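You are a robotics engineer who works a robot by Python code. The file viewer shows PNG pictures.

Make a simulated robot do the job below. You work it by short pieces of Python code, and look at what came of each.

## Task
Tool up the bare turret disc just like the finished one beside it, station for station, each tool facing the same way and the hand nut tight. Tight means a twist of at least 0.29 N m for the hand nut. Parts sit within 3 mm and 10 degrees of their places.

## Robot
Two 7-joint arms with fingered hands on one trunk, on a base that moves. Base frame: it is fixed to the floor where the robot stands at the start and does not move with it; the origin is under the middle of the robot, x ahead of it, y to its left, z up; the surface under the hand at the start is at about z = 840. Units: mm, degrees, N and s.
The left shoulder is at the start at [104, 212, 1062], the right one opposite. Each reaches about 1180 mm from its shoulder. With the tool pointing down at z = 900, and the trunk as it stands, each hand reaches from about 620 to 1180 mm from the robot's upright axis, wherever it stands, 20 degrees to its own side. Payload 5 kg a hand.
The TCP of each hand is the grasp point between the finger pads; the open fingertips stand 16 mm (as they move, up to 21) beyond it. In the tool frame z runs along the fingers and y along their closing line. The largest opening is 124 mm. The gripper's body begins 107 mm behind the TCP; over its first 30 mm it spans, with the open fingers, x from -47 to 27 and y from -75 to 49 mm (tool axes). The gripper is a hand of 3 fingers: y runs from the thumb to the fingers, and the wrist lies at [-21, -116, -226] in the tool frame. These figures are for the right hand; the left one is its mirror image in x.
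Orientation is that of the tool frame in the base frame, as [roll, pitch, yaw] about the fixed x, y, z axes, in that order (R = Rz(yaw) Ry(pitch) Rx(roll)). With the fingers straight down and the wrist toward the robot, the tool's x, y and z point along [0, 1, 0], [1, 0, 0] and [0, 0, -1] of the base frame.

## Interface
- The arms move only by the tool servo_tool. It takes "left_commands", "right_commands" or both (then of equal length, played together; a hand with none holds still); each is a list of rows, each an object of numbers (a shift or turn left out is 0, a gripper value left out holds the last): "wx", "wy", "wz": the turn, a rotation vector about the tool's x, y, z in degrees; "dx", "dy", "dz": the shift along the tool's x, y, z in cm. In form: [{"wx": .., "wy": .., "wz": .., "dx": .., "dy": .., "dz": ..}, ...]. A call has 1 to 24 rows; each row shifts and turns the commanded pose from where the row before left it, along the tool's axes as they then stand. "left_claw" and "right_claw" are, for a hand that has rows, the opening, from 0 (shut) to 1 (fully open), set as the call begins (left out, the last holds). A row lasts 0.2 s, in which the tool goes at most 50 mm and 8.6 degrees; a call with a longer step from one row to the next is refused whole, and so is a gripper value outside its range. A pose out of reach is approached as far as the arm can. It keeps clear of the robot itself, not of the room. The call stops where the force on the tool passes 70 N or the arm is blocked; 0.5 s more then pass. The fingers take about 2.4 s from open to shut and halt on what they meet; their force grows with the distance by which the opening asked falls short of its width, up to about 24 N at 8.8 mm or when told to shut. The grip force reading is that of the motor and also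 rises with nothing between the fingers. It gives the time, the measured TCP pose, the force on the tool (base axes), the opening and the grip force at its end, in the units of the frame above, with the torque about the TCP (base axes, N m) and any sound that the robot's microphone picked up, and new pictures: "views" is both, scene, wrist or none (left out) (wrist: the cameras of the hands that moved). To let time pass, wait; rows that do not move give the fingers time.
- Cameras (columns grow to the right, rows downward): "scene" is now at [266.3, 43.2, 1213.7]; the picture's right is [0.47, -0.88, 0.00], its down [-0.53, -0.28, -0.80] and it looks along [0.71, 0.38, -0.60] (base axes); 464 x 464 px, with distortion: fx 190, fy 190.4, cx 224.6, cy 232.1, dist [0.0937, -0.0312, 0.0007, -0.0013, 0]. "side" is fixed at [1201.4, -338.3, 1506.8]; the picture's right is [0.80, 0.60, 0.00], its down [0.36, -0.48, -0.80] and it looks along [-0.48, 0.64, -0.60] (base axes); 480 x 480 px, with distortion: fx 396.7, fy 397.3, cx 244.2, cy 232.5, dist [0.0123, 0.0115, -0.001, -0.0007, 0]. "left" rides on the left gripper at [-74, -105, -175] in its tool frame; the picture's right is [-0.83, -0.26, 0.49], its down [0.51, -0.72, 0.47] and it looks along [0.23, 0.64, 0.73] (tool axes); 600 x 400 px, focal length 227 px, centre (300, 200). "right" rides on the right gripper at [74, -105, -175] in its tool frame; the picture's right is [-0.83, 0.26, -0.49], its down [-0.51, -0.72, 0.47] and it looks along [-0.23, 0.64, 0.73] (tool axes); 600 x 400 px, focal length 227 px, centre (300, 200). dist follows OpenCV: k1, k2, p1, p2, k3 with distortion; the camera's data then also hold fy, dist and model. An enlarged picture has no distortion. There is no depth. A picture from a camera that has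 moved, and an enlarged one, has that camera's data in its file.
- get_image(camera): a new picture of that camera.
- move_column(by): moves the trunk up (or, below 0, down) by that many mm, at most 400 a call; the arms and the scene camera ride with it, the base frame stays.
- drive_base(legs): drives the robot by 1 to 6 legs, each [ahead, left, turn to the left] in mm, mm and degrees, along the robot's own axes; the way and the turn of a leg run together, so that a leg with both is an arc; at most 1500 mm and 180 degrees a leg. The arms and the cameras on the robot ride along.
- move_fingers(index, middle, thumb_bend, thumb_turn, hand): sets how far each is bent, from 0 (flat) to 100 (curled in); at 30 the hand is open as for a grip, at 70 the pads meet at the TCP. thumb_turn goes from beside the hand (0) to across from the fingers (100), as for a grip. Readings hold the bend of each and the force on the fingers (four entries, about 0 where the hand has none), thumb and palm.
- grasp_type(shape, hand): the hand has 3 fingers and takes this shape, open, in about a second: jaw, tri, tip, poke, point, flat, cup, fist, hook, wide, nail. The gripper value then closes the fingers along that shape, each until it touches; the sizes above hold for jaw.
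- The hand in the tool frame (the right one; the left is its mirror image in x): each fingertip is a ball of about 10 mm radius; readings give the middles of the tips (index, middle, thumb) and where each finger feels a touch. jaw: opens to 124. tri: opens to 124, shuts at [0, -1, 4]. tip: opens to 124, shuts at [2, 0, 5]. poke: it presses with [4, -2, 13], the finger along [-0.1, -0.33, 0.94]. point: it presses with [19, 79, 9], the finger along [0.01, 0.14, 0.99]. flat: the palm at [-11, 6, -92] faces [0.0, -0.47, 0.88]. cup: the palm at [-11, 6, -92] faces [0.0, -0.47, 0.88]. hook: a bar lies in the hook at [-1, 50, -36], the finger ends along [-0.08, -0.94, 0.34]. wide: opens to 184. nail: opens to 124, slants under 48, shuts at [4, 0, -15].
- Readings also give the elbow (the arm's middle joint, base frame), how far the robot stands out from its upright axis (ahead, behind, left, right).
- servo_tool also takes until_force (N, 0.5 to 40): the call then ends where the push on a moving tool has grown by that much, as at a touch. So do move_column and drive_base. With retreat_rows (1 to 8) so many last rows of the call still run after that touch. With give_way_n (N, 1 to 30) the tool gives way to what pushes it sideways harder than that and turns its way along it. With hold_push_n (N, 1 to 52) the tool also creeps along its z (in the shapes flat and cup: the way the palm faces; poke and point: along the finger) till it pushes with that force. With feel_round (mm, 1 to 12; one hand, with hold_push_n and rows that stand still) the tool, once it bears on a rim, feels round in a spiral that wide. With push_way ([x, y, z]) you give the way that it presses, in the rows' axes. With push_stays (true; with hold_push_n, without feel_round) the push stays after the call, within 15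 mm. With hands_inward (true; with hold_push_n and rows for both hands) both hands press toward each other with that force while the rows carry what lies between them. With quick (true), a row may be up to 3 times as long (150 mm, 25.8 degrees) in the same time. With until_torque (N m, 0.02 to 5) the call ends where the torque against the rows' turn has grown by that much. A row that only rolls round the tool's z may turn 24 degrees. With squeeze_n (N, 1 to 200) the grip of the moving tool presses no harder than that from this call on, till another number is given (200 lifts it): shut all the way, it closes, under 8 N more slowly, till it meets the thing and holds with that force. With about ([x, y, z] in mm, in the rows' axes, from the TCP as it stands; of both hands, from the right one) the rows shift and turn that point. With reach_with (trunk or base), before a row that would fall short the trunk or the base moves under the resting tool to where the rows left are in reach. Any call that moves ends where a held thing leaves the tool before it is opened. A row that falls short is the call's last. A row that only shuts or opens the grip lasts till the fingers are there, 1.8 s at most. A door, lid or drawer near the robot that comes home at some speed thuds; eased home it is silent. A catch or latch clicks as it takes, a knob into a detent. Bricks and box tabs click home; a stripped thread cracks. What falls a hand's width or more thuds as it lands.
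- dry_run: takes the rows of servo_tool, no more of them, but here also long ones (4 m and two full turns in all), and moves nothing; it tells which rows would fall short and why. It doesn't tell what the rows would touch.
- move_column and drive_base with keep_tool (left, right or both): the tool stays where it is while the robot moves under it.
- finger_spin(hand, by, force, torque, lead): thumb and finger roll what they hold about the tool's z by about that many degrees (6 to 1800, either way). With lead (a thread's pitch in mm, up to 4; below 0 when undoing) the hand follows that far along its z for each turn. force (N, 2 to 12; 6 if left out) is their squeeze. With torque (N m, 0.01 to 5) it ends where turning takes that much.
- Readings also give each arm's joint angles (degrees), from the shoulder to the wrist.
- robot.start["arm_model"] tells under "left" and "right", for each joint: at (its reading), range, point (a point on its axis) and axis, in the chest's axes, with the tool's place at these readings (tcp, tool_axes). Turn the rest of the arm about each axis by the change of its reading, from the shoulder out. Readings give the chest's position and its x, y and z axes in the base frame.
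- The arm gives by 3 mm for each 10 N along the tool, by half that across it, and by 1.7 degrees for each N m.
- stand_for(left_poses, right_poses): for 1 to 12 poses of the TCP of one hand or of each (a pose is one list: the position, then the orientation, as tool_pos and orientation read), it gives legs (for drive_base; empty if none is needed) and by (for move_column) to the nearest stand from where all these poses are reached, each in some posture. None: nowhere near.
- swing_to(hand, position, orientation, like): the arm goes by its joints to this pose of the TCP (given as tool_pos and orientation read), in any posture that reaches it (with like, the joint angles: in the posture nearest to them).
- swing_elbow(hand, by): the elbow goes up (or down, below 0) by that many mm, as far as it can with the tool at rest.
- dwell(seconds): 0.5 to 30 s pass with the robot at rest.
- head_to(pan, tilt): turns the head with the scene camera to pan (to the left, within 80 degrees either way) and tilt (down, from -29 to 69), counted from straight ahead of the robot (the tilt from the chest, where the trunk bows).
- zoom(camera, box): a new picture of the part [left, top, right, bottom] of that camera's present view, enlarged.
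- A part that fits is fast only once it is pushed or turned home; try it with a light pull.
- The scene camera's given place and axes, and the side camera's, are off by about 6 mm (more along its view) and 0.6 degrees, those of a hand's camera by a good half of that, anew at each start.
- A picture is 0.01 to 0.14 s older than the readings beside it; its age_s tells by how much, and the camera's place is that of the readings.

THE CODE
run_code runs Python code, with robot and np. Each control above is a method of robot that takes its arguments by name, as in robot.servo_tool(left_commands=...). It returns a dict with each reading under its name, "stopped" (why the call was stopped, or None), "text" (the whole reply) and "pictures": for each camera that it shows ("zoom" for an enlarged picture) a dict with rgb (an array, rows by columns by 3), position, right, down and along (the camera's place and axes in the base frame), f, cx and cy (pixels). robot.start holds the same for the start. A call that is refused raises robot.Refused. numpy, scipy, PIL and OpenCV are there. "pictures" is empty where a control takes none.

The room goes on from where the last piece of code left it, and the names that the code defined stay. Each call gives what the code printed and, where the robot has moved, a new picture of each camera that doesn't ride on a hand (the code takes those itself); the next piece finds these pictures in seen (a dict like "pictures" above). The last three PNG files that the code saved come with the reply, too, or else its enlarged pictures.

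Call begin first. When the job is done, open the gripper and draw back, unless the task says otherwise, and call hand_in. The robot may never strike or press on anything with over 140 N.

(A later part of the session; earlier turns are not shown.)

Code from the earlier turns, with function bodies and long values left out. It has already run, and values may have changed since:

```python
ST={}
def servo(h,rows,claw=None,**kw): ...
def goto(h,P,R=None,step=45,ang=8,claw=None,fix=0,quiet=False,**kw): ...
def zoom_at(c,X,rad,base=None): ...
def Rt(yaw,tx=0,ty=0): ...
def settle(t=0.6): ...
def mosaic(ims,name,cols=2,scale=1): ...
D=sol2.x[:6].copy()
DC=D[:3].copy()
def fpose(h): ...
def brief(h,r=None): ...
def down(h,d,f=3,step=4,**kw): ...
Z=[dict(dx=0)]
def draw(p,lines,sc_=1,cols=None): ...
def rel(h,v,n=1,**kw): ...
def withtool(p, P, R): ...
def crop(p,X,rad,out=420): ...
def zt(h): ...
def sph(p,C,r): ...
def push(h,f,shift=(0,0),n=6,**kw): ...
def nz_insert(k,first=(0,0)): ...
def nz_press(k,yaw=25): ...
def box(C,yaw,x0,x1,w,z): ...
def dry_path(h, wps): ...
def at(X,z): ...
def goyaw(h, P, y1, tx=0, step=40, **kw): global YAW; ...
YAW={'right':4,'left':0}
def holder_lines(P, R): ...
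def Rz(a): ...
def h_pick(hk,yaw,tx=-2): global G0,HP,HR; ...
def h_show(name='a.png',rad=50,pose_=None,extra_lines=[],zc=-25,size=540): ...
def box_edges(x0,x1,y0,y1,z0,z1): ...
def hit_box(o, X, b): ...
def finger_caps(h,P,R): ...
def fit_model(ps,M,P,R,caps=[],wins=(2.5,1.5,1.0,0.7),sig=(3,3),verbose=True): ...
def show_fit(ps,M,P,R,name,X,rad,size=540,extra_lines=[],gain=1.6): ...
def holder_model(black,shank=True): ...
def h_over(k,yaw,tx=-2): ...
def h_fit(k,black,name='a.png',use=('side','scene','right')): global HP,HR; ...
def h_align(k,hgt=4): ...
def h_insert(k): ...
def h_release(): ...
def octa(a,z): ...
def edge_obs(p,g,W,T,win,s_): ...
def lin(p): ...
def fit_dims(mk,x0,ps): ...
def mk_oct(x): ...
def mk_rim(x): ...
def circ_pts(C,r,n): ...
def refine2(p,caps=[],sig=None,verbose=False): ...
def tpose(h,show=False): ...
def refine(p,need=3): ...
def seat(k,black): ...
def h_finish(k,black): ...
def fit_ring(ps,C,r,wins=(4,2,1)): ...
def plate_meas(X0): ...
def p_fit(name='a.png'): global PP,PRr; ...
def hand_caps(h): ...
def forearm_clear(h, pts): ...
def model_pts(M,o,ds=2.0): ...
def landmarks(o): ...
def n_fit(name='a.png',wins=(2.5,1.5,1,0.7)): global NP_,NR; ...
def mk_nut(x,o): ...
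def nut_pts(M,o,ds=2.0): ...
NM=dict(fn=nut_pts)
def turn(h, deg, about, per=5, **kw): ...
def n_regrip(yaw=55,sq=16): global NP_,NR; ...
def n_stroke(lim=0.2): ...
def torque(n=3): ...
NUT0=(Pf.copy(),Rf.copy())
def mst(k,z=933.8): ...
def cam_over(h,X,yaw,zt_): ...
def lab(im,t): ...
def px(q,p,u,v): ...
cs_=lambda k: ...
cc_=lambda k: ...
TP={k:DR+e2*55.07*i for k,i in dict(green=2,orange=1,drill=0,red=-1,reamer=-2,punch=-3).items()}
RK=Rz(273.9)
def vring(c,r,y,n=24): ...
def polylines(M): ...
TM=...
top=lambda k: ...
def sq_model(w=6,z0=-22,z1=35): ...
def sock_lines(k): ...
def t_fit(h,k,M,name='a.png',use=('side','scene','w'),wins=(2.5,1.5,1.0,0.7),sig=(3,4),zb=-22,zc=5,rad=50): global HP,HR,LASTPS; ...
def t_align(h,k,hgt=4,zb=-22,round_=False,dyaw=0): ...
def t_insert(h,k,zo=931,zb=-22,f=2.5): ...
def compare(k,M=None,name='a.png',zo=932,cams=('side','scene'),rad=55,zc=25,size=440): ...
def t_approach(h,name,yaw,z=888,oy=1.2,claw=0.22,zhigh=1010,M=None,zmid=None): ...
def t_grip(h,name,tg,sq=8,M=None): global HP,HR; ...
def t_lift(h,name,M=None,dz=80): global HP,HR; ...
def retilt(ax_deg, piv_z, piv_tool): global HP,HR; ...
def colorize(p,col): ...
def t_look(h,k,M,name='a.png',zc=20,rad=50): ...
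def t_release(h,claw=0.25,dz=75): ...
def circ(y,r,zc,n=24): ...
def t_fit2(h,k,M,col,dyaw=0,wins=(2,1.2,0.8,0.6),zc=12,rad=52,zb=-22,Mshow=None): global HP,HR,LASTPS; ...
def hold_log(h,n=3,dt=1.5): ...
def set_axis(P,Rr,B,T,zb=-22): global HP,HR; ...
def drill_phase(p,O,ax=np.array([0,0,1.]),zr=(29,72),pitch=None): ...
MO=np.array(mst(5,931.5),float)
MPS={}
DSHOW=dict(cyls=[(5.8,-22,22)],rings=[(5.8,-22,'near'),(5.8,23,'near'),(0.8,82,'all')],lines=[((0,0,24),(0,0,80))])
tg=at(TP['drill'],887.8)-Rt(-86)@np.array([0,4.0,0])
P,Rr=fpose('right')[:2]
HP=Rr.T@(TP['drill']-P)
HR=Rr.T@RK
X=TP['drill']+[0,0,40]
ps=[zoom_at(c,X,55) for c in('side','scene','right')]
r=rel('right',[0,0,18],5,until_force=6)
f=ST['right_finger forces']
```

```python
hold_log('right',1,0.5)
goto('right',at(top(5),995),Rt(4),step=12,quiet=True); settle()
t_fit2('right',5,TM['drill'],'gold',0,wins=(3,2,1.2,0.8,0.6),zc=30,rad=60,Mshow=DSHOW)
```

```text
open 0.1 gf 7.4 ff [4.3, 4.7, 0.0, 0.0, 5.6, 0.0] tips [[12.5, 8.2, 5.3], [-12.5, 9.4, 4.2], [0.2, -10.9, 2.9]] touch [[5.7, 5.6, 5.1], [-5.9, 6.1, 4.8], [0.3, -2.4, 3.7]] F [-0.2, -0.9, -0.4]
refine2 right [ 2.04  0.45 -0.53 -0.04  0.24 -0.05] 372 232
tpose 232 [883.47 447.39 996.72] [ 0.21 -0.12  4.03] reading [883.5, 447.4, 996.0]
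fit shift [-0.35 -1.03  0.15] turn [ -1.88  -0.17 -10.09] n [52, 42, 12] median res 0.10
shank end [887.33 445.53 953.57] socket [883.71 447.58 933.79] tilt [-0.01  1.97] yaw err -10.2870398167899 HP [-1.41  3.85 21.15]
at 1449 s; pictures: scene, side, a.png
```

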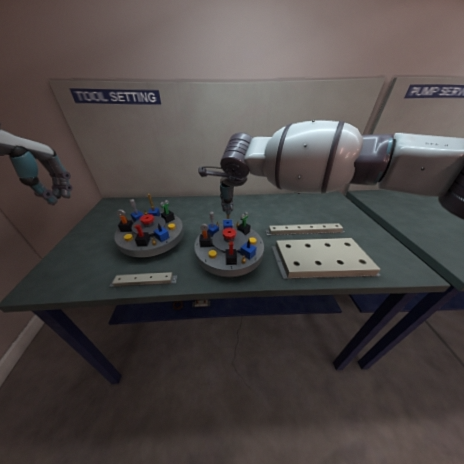

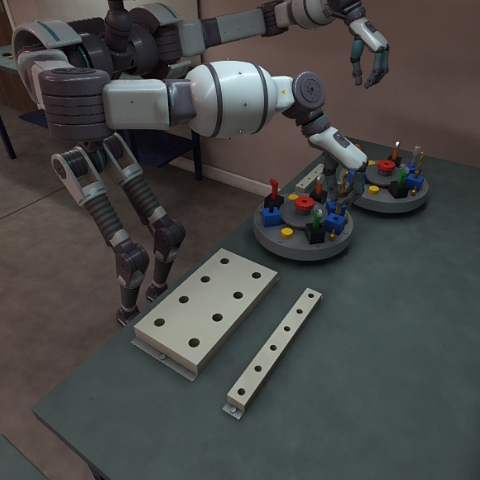

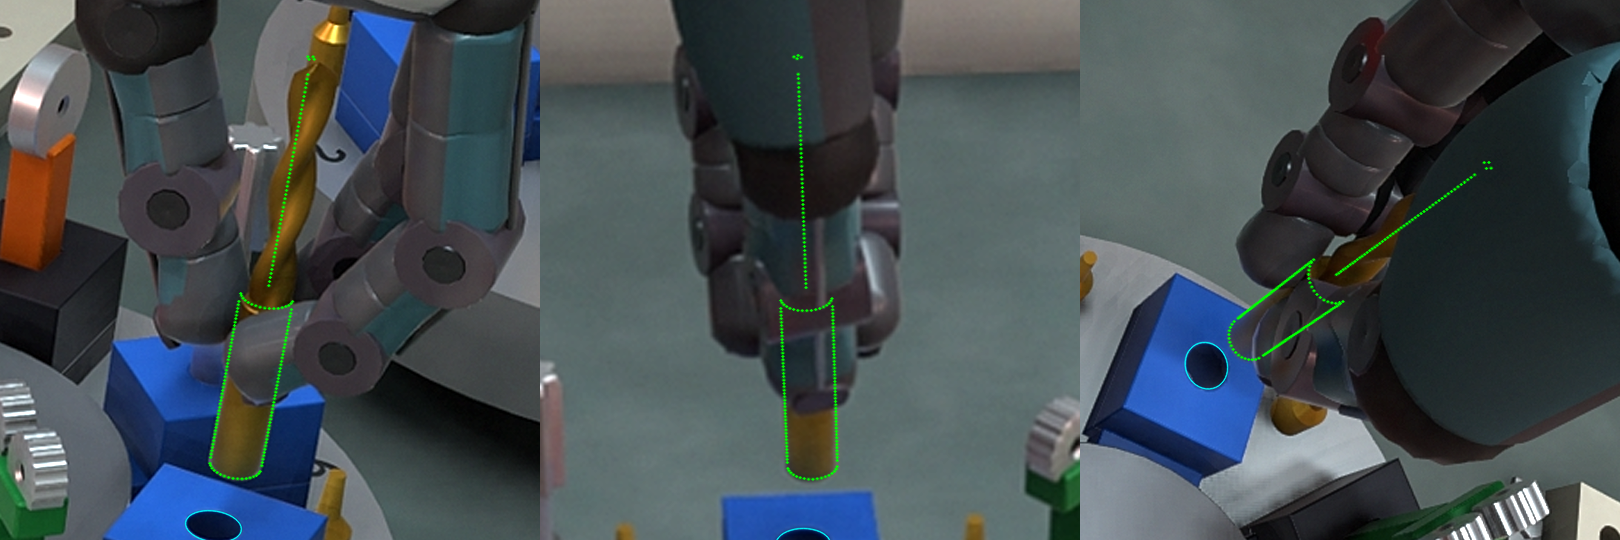

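```python
t_align('right',5,4,round_=True)
t_fit2('right',5,TM['drill'],None,0,wins=(1.2,0.8,0.6),zc=30,rad=60,Mshow=DSHOW)
P,Rr,n=tpose('right');O=P+Rr@HP;ax=Rr@HR[:,2]
print(drill_phase(LASTPS[0],O,ax,pitch=24.25), 'model', [drill_phase(MPS[c],MO,pitch=24.25)['rh'] for c in MPS])
hold_log('right',1,0.5)
```

```text
aligned [883.63 446.97 937.83] target [883.71 447.58 937.79] n 220 [ 0.12 -1.84  4.05]
rot err [ 0.25 -0.03 -0.01]
refine2 right [ 0.7   1.37 -0.41 -0.15  0.12 -0.07] 336 217
tpose 217 [879.73 448.45 980.88] [ 0.06 -1.85  4.04] reading [879.9, 448.1, 981.0]
fit shift [ 0.15 -0.24 -0.6 ] turn [ 1.58  1.76 -0.44] n [49, 43, 35] median res 0.07
shank end [883.09 448.27 937.11] socket [883.71 447.58 933.79] tilt [ 1.72 -1.35] yaw err -10.694601698444046 HP [-1.68  3.98 21.74]
{'err': np.float64(0.26), 'L': 24.25, 'amp': np.float64(1.83), 'az': np.float64(-68.2), 'rh': np.float64(12.4), 'lh': np.float64(31.1)} model [np.float64(176.6), np.float64(171.9), np.float64(176.2)]
  open 0.0 gf 6.9 ff [4.8, 5.7, 0.0, 0.0, 6.7, 0.1] tips [[13.6, 7.6, 5.2], [-12.1, 9.0, 5.5], [0.7, -10.5, 3.8]] touch [[6.9, 4.7, 5.5], [-6.0, 6.0, 5.0], [-0.1, -2.4, 3.9]] F [-0.7, -0.9, -0.5]
at 1454 s; pictures: scene, side, a.png
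```

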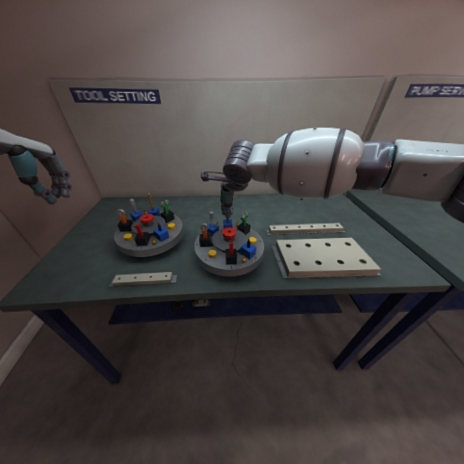

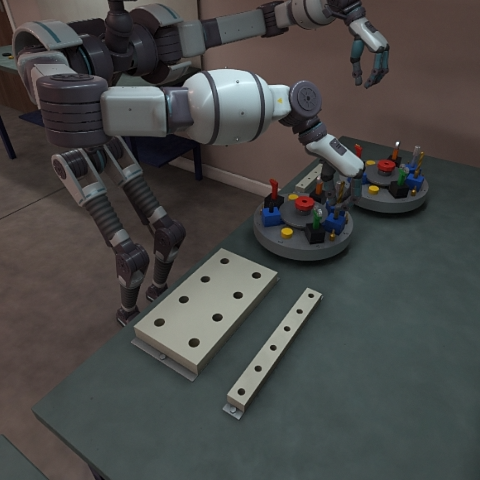

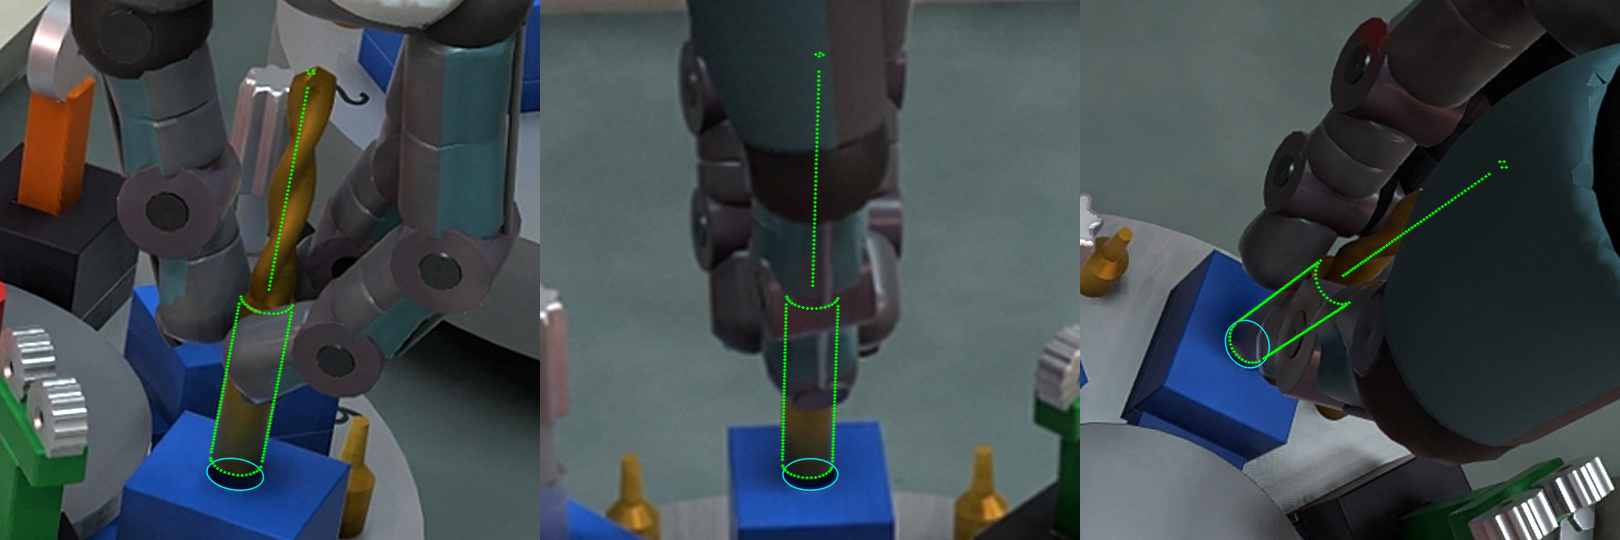

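```python
P,Rr,n=tpose('right');O=P+Rr@HP;B=O+Rr@HR@[0,0,-22]
set_axis(P,Rr,B,B+100*np.array([np.radians(1.3),np.radians(-0.7),1]))
t_align('right',5,4,round_=True)
ok,zs=t_insert('right',5,zo=932.0,f=2.0)
if ok and zt('right')<zs+3: push('right',4,n=4)
t_look('right',5,DSHOW,zc=42,rad=56)
p=zoom_at('side',at(top(5),977),55)
for zo in (931.5,932.3): print(zo,drill_phase(p,at(top(5),zo),pitch=24.25)['rh'],'model', [drill_phase(MPS[c],np.array(mst(5,zo),float),pitch=24.25)['rh'] for c in MPS])
```

```text
tilt [ 1.3 -0.7]
aligned [883.79 447.63 938.21] target [883.71 447.58 937.79] n 229 [-1.14 -1.3   4.06]
rot err [-0.24 -0.05  0.04]
seat TCP z 952.9166714323665 in 971.7023336117398
  try [0. 0.] -> [881.6, 448.8, 953.9] F [0.5, -1.6, -0.3] open 0.0 stop
ok True origin [884.28 448.41 932.36]
right [881.6, 448.8, 953.9] [-1.1 -1.1  4. ] F [0.5, -1.6, -0.3] M [-0.02, 0.0, 0.01] open 0.0 gf 5.4 ff [4.5, 6.4, 0.1, 0.0, 4.5, 0.0] tips [[11.2, 8.0, 5.5], [-12.1, 9.0, 5.5], [0.0, -10.6, 2.6]]
push 4 TCP [880.3 449.4 953.5] F [-0.09, -1.22, 2.36] [-0.3, -1.4, 3.4] index [885.13 463.08 949.1 ] [13.2  5.7  4.8]
origin [884.04 448.6  931.86]
931.5 2.5 model [np.float64(176.6), np.float64(171.9), np.float64(176.2)]
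932.3 9.0 model [np.float64(2.6), np.float64(177.5), np.float64(2.1)]
at 1461 s; pictures: scene, side, a.png
```

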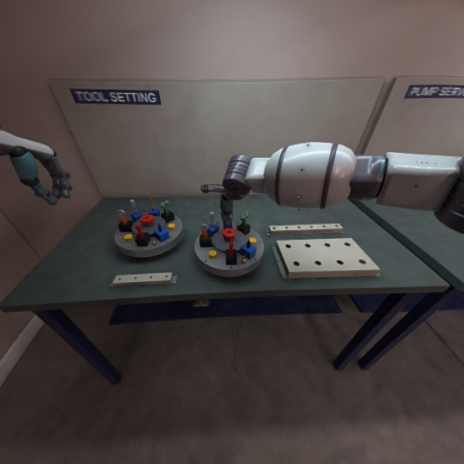

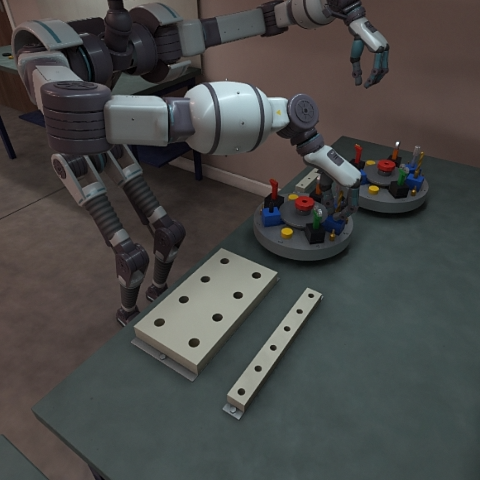

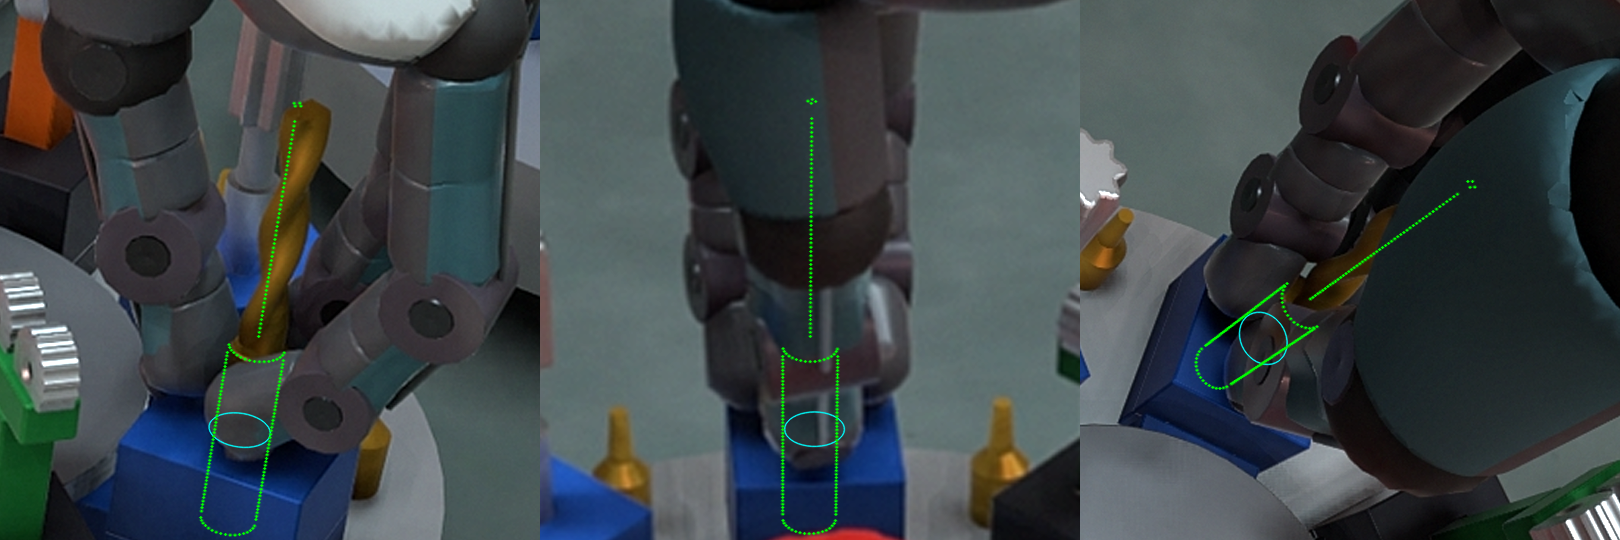

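```python
t_release('right',0.24,125); YAW['right']=4
goto('right',[780,130,1100],Rt(4),step=30,quiet=True); settle(1.0)
ims=[]
for c in ('side','scene'):
    for X in (at(DC,945),np.array([883,767,945.])):
        p=zoom_at(c,X,140); q=crop(p,X,135,800); ims.append(np.clip(q['rgb']*1.25,0,255).astype(np.uint8))
mosaic(ims[:2],'a.png',2); mosaic(ims[2:],'b.png',2)
```

```text
right [881.1, 448.6, 952.0] [-1.1 -1.2  4. ] F [0.6, 0.1, 0.1] M [0.0, 0.02, -0.02] open 28.7 gf 0.2 ff [0.0, 0.0, 0.0, 0.0, 0.0, 0.1] tips [[11.0, 25.2, 4.7], [-12.1, 25.4, 5.1], [0.1, -25.8, 4.0]]
right [879.6, 450.2, 1077.6] [-1.2 -1.2  4. ] F [-0.2, -0.4, 0.7] M [0.0, -0.01, -0.02] open 28.7 gf 0.0 ff [0.0, 0.0, 0.0, 0.0, 0.0, 0.0] tips [[12.3, 24.4, 5.4], [-12.1, 25.4, 5.1], [0.1, -25.8, 4.0]]
at 1473 s; pictures: scene, side, a.png, b.png
```

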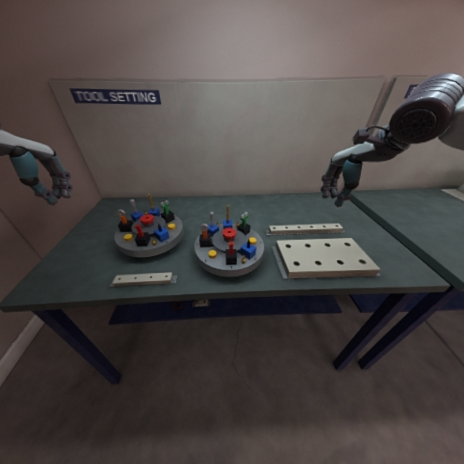

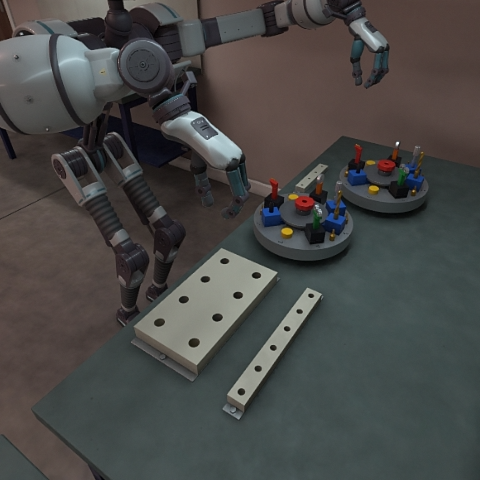

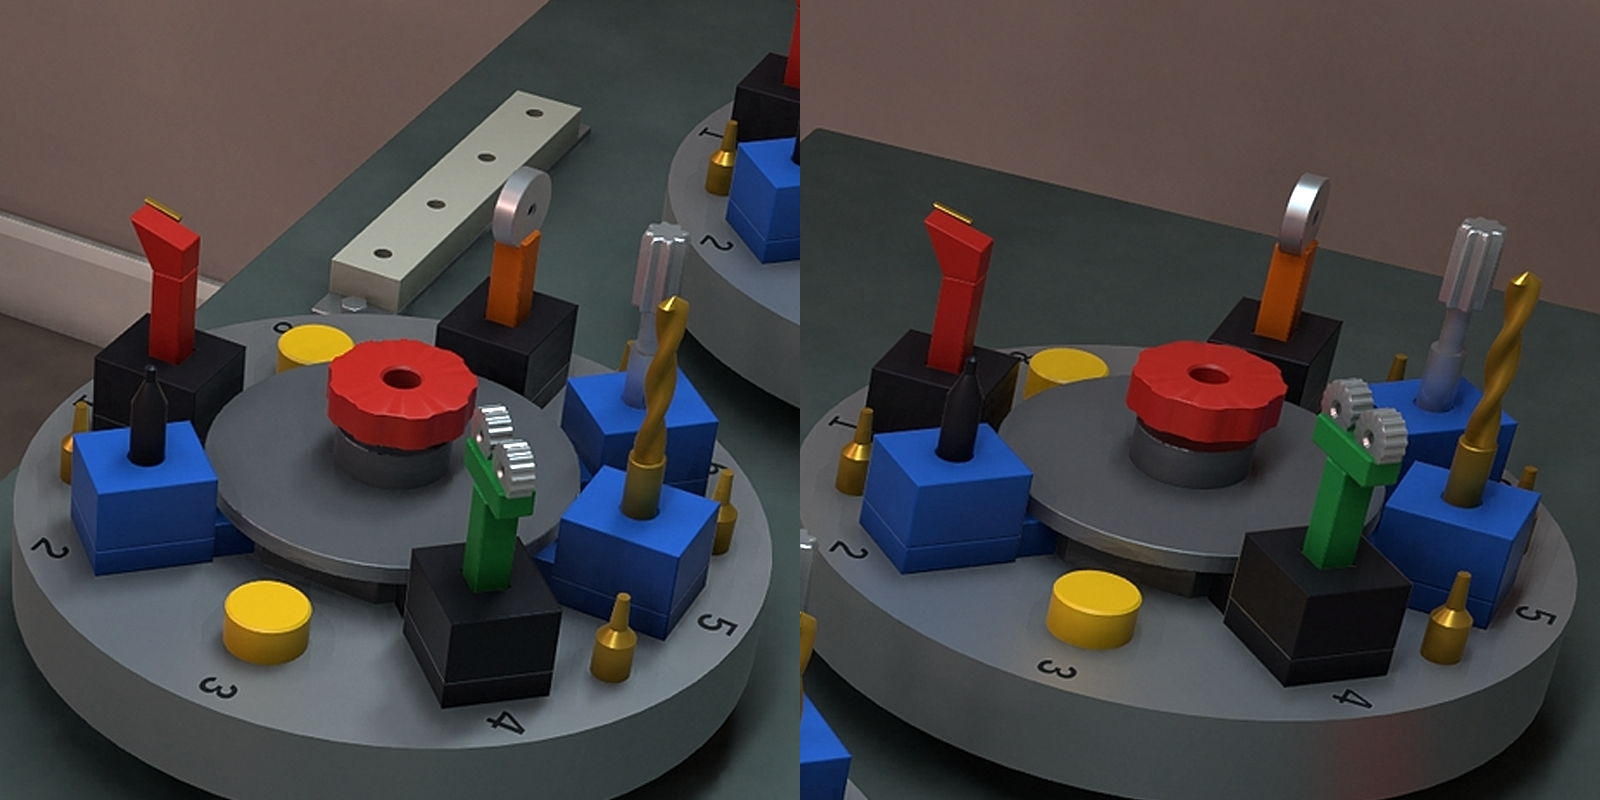

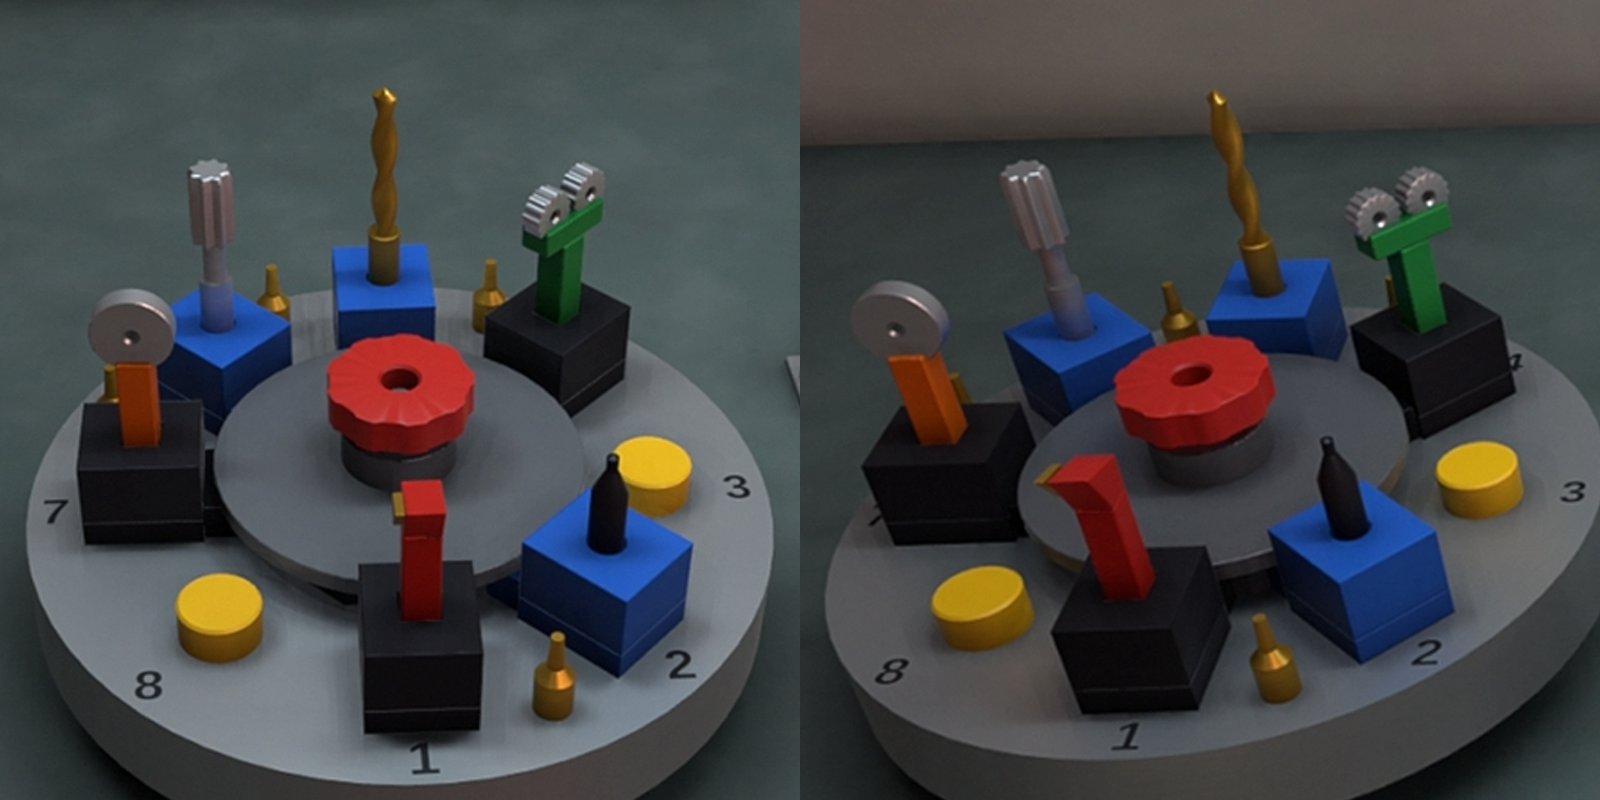

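```python
RM=dict(boxes=[(-5.5,5.5,-5.5,5.5,3,36.5)],lines=[((-5.5,-5.5,47.5),(14.5,-5.5,53)),((-5.5,5.5,47.5),(14.5,5.5,53)),((-5.5,-5.5,47.5),(-5.5,5.5,47.5)),((14.5,-5.5,53),(14.5,5.5,53))])
MODS={1:RM,4:dict(boxes=[(-5.5,5.5,-5.5,5.5,3,37),(-15,15,-5.5,5.5,37,45)]),7:dict(boxes=[(-5.5,5.5,-5.5,5.5,3,36.5)],lines=circ(4,13.7,46.3,16)+circ(-4,13.7,46.3,16)),
      2:dict(cyls=[(5.8,3,24)],rings=[(1.9,36,'far')],lines=[]),5:dict(cyls=[(5.8,3,22)],rings=[(5.8,23,'near')]),6:dict(cyls=[(5.8,3,22),(7,38,66)],rings=[(6.6,67,'all'),(5.8,23,'near')])}
ims=[]
for k in (1,2,4,5,6,7):
    out=[]
    for which in (0,1):
        T0=top(k) if which==0 else np.array(mst(k,933.8),float);R0=Rz(D[3]+45*(k-1))
        ps=[zoom_at(c,T0+[0,0,20],60) for c in('side','scene')]
        if which==0: ps[1]=refine(ps[1],3)[0]
        Pf,Rf,ob=fit_model(ps,MODS[k],at(T0,931.7),R0,[],wins=(2.2,1.4,0.9,0.6),sig=(3,4),verbose=False)
        yaw=(np.degrees(np.arctan2(Rf[1,0],Rf[0,0]))-(D[3]+45*(k-1))+180)%360-180
        print(k,'new ' if which==0 else 'model','off',np.round(Pf-at(T0,931.7),2),'tilt',np.round(np.degrees(Rf[:2,2]),1),'yaw',round(yaw,1) if k in(1,4,7) else '-')
        if k in (1,4,7):
            for p in ps:
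                q=crop(p,Pf+[0,0,28],40,440);q['rgb']=np.clip(q['rgb']*1.4,0,255);ims.append(draw(q,[Pf+l@Rf.T for l in polylines(MODS[k])],cols=[(0,255,0)]))
mosaic(ims,'a.png',4)
```

```text
1 new  off [-0.38 -0.06 -0.15] tilt [ 0.5 -0.8] yaw -3.0
1 model off [0.91 1.07 0.08] tilt [0.2 0.2] yaw -2.5
2 new  off [ 0.41  0.39 -1.73] tilt [-1.6  0.5] yaw -
2 model off [ 1.21  1.1  -1.06] tilt [-0.9 -0.2] yaw -
4 new  off [ 0.15 -0.05 -1.14] tilt [0.6 0.6] yaw -0.4
4 model off [ 0.54  0.45 -1.04] tilt [1.1 1.9] yaw 0.5
5 new  off [-0.11 -0.28  0.17] tilt [1.3 0.7] yaw -
5 model off [ 0.83  0.91 -0.56] tilt [0.1 0.8] yaw -
6 new  off [-0.77 -0.32  0.92] tilt [-0.2 -0.2] yaw -
6 model off [0.88 1.04 1.39] tilt [-0.2 -1.2] yaw -
7 new  off [ 0.27 -0.39 -0.18] tilt [ 0.  -0.3] yaw -5.9
7 model off [ 0.67  1.29 -0.82] tilt [ 0.4 -0.6] yaw -0.9
at 1473 s; pictures: a.png
```

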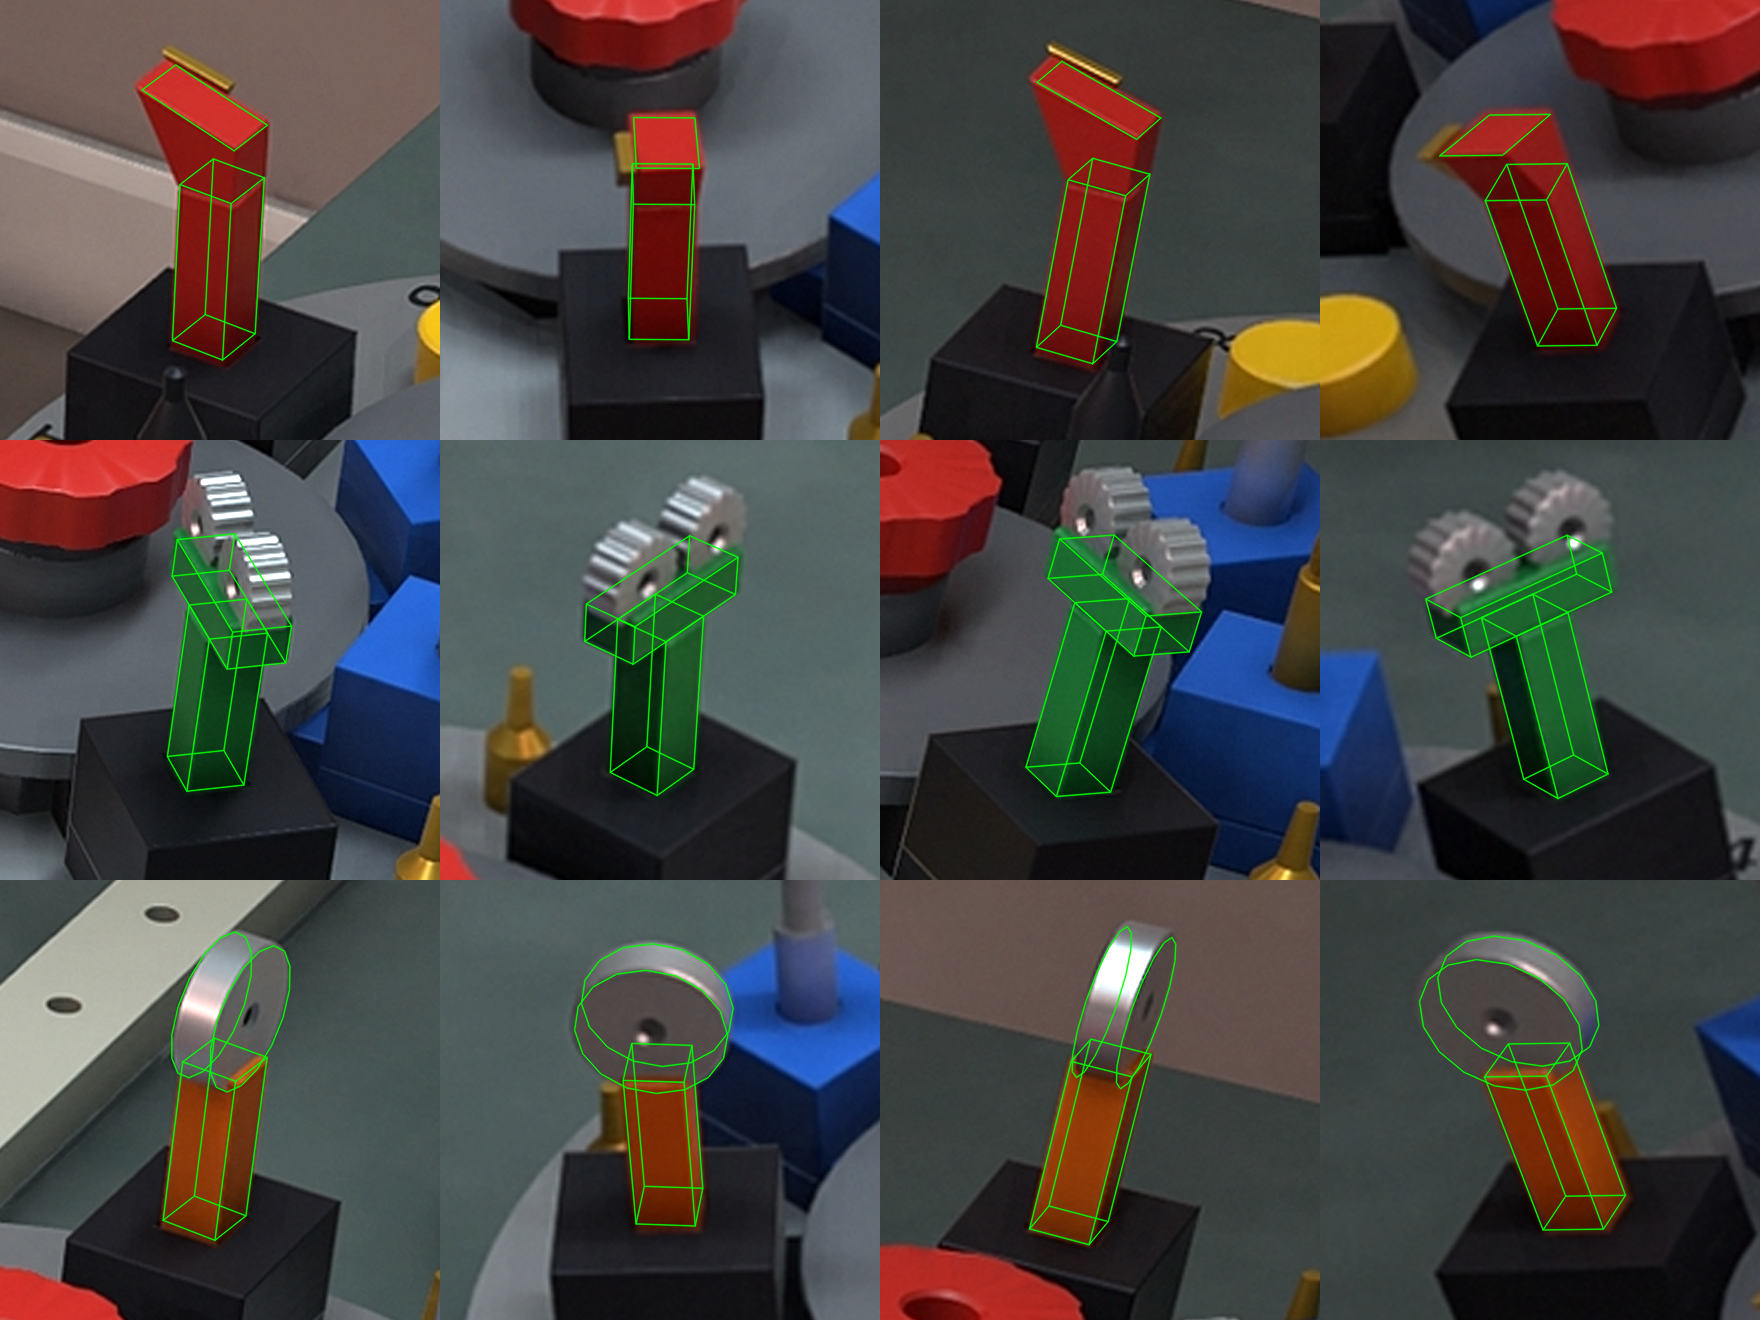

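```python
print(type(NUT0), NUT0 if not isinstance(NUT0,dict) else NUT0.keys())
goyaw('right',[860,440,1085],4,step=30); settle(1.0)
P,Rr,n=tpose('right',True)
T0=top(7);R0=Rz(D[3]+270)
pw=withtool(zoom_at('right',T0+[0,0,20],50),P,Rr)
ps=[zoom_at(c,T0+[0,0,20],60) for c in('side','scene')];ps[1]=refine(ps[1],3)[0]
for use in ([pw],[pw]+ps):
    Pf,Rf,ob=fit_model(use,MODS[7],at(T0,931.5),Rz(D[3]+266),[],wins=(2.2,1.4,0.9,0.6),sig=(1,4),verbose=False)
    print(Pf-at(T0,931.5),np.degrees(Rf[:2,2]),np.degrees(np.arctan2(Rf[1,0],Rf[0,0]))-93.92)
show_fit([pw]+ps,MODS[7],Pf,Rf,'a.png',Pf+[0,0,22],45,extra_lines=sock_lines(7))
p=withtool(zoom_at('right',at(DC,930),140),P,Rr); mosaic([np.clip(crop(p,at(DC,930),135,900)['rgb']*1.3,0,255).astype(np.uint8)],'b.png',1)
```

```text
<class 'tuple'> (array([796.06, 441.6 , 953.27]), array([[ 0.58,  0.81,  0.  ],
       [-0.81,  0.58,  0.01],
       [ 0.01, -0.01,  1.  ]]))
refine2 right [1.69 0.86 0.45 0.04 0.19 0.  ] 504 336
tpose 336 [ 860.61  438.39 1085.88] [ 0.12 -0.08  4.16] reading [860.9, 439.3, 1086.0]
[-1.46 -2.1  -0.18] [1.9  1.11] -4.427814763929831
[ 0.07 -0.39 -0.09] [ 0.2  -0.39] -4.73581689113378
at 1477 s; pictures: scene, side, a.png, b.png
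```

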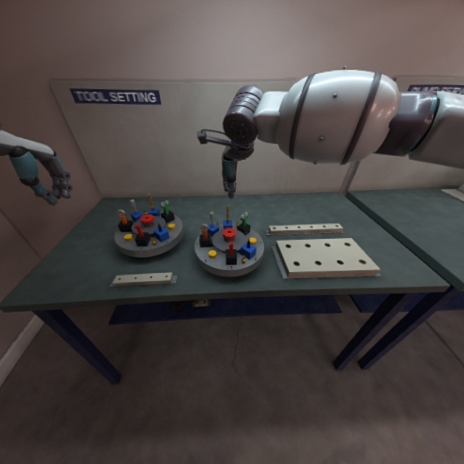

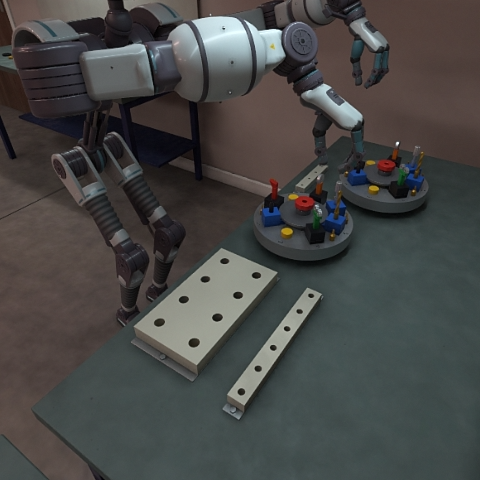

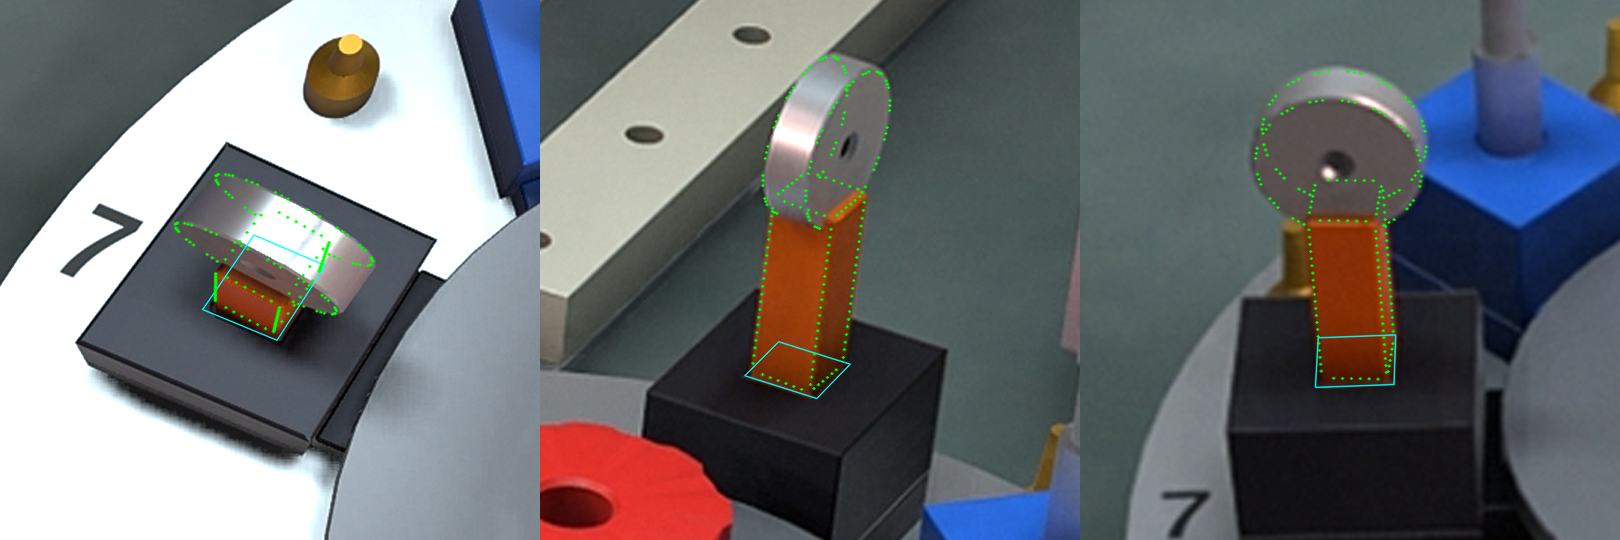

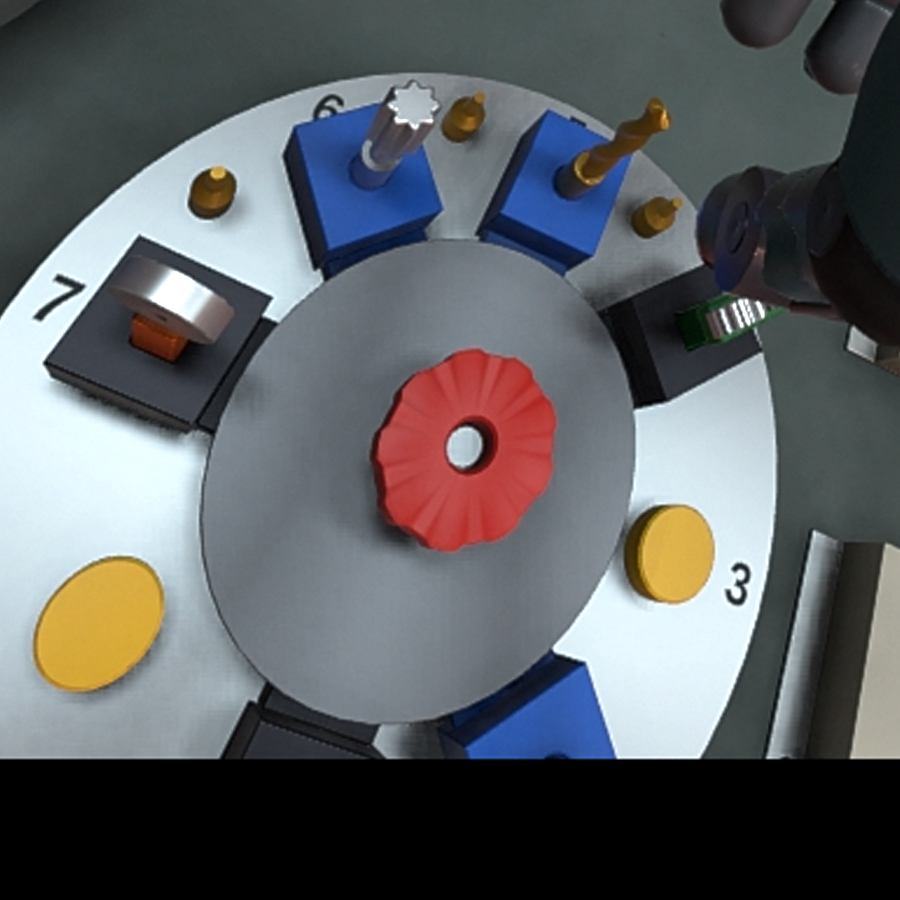

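```python
P,Rr,n=tpose('right')
X=NUT0[0]
ps=[zoom_at(c,X,40) for c in('side','scene','right')];ps[1]=refine(ps[1],3)[0];ps[2]=withtool(ps[2],P,Rr)
Pf,Rf,ob=fit_model(ps,NM,NUT0[0],NUT0[1],[],wins=(1.5,1.0,0.7),sig=(2,5))
show_fit(ps,NM,NUT0[0],NUT0[1],'a.png',X-[0,0,5],36,gain=1.2)
goto('right',[720,60,1120],Rt(4),step=35,quiet=True)
servo('right',Z*8,claw=1.0,squeeze_n=200); servo('left',Z*10,claw=1.0); settle(1.0)
brief('right'); brief('left')
ims=[]
for c in ('side','scene'):
    X=np.array([840,600,940.]);p=zoom_at(c,X,330); ims.append(np.clip(crop(p,X,320,850)['rgb']*1.25,0,255).astype(np.uint8))
mosaic(ims,'b.png',2)
```

```text
fit shift [ 0.04 -0.49  0.43] turn [ 0.45 -0.52  0.51] n [153, 153, 151] median res 0.11
right at [719.8, 60.6, 1116.2] [180.0, -0.1, 94.1] err [ 0.2 -0.6  3.8] [-0.1  -0.01 -0.1 ] F [0.9, 0.3, 0.2]
right [720.5, 60.2, 1117.3] [-0.1  0.   4.1] F [0.1, 0.2, -0.1] M [0.01, -0.01, 0.03] open 117.5 gf 0.0 ff [0.0, 0.0, 0.0, 0.1, 0.0, 0.0] tips [[11.7, 70.5, 4.3], [-11.9, 70.7, 4.9], [0.1, -72.8, 2.1]]
left [719.6, 899.4, 1131.4] [0.  0.2 0.1] F [0.7, 0.4, 0.3] M [-0.03, 0.01, -0.01] open 119.4 gf 0.1 ff [0.0, 0.1, 0.0, 0.1, 0.0, 0.1] tips [[-12.4, 70.6, 4.1], [12.2, 71.1, 4.3], [0.2, -71.7, 1.6]]
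at 1498 s; pictures: scene, side, a.png, b.png
```

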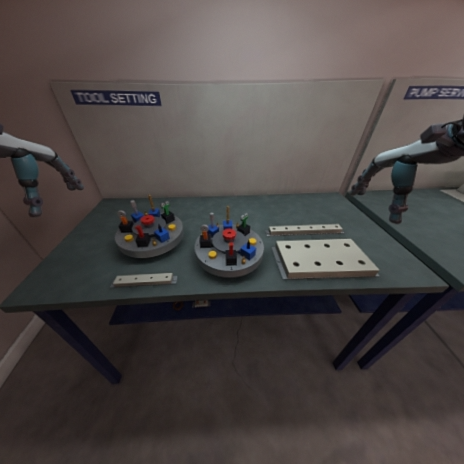

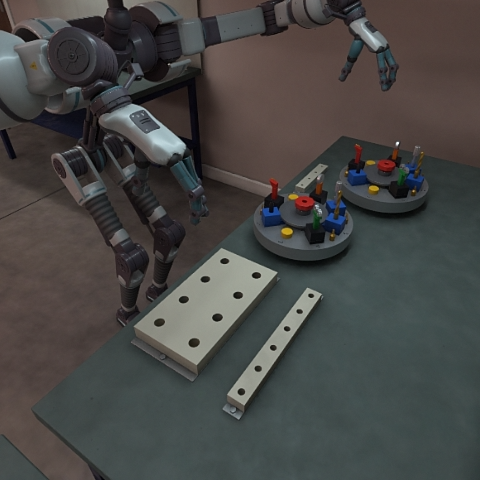

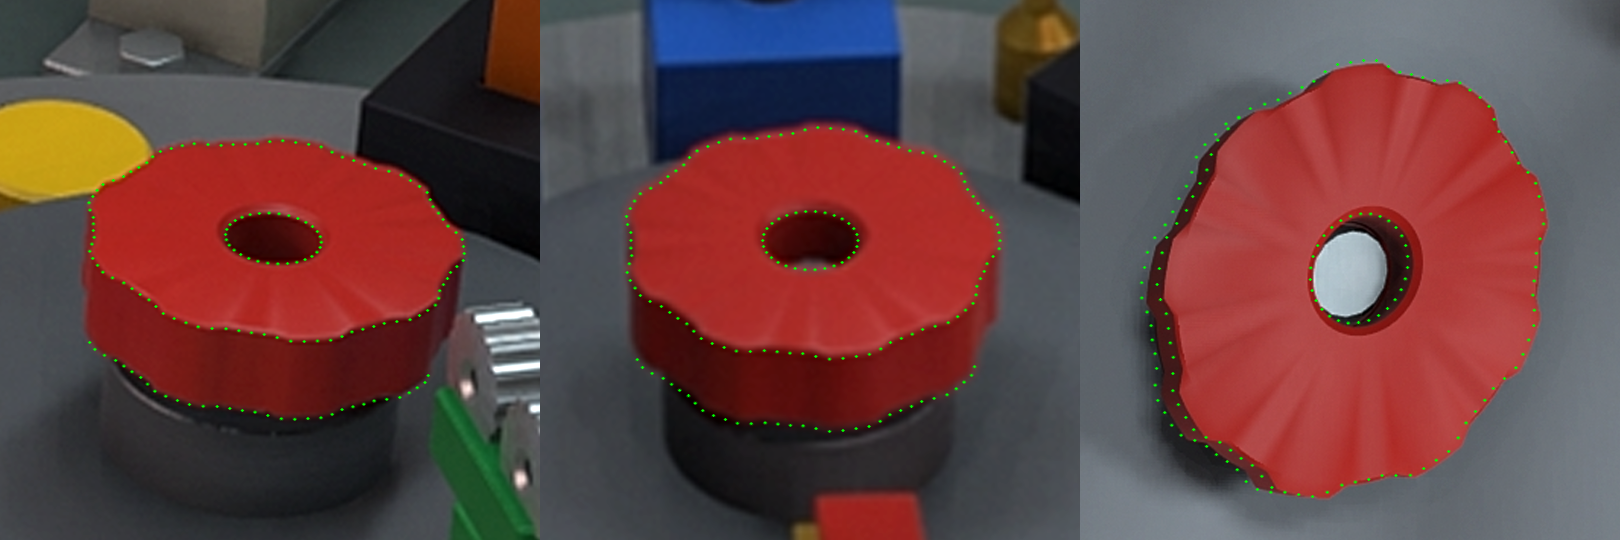

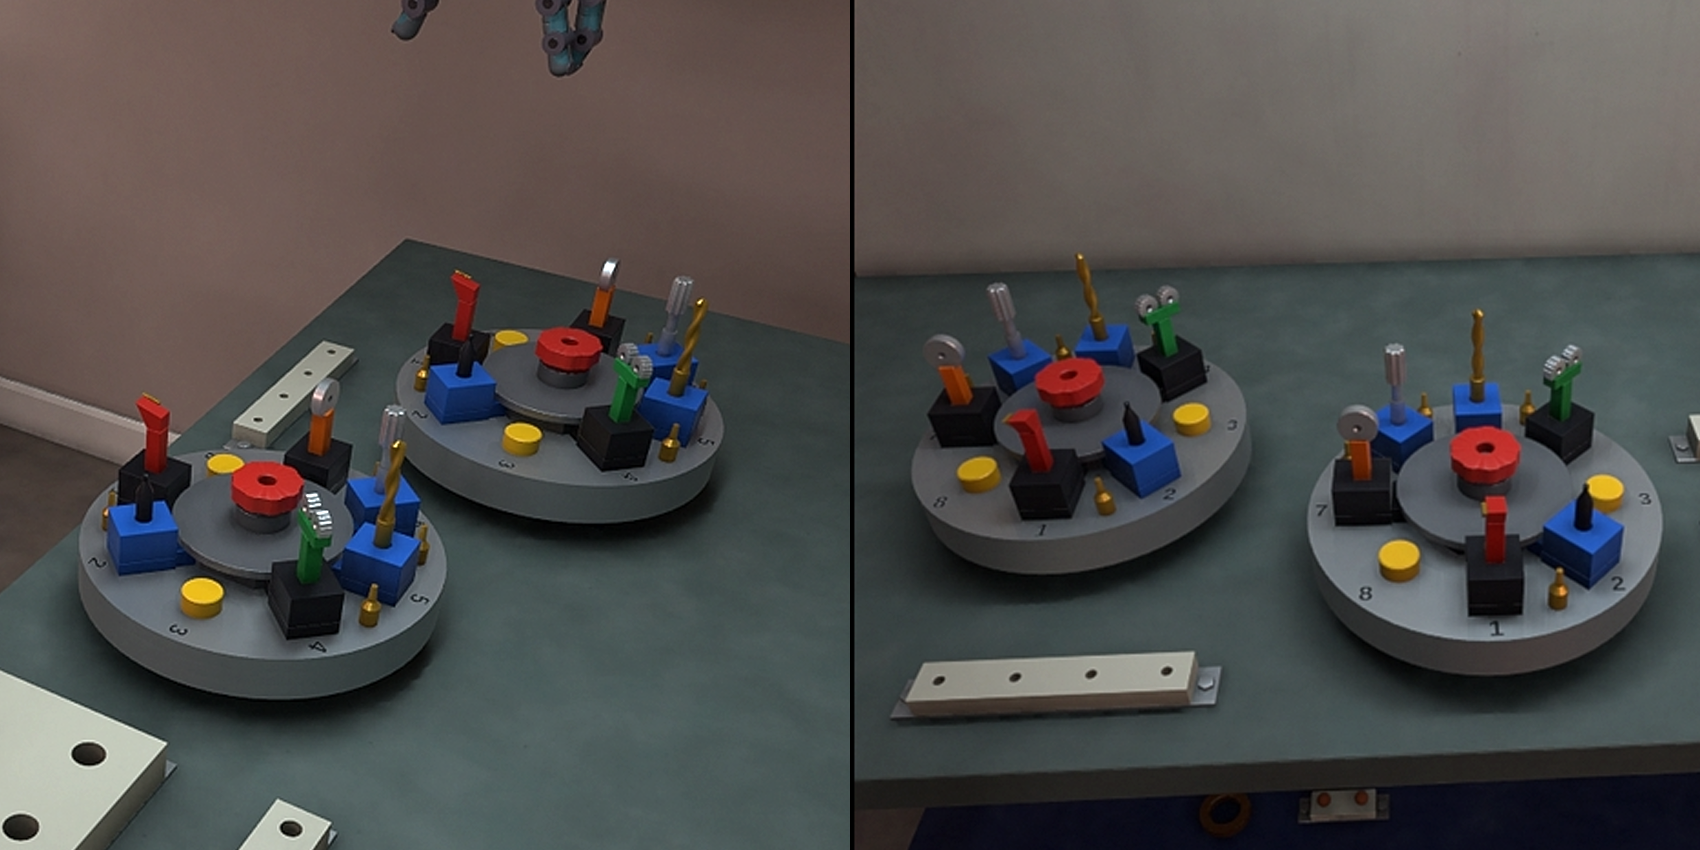

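Request:
hand_in()

```text
Handed in.
```

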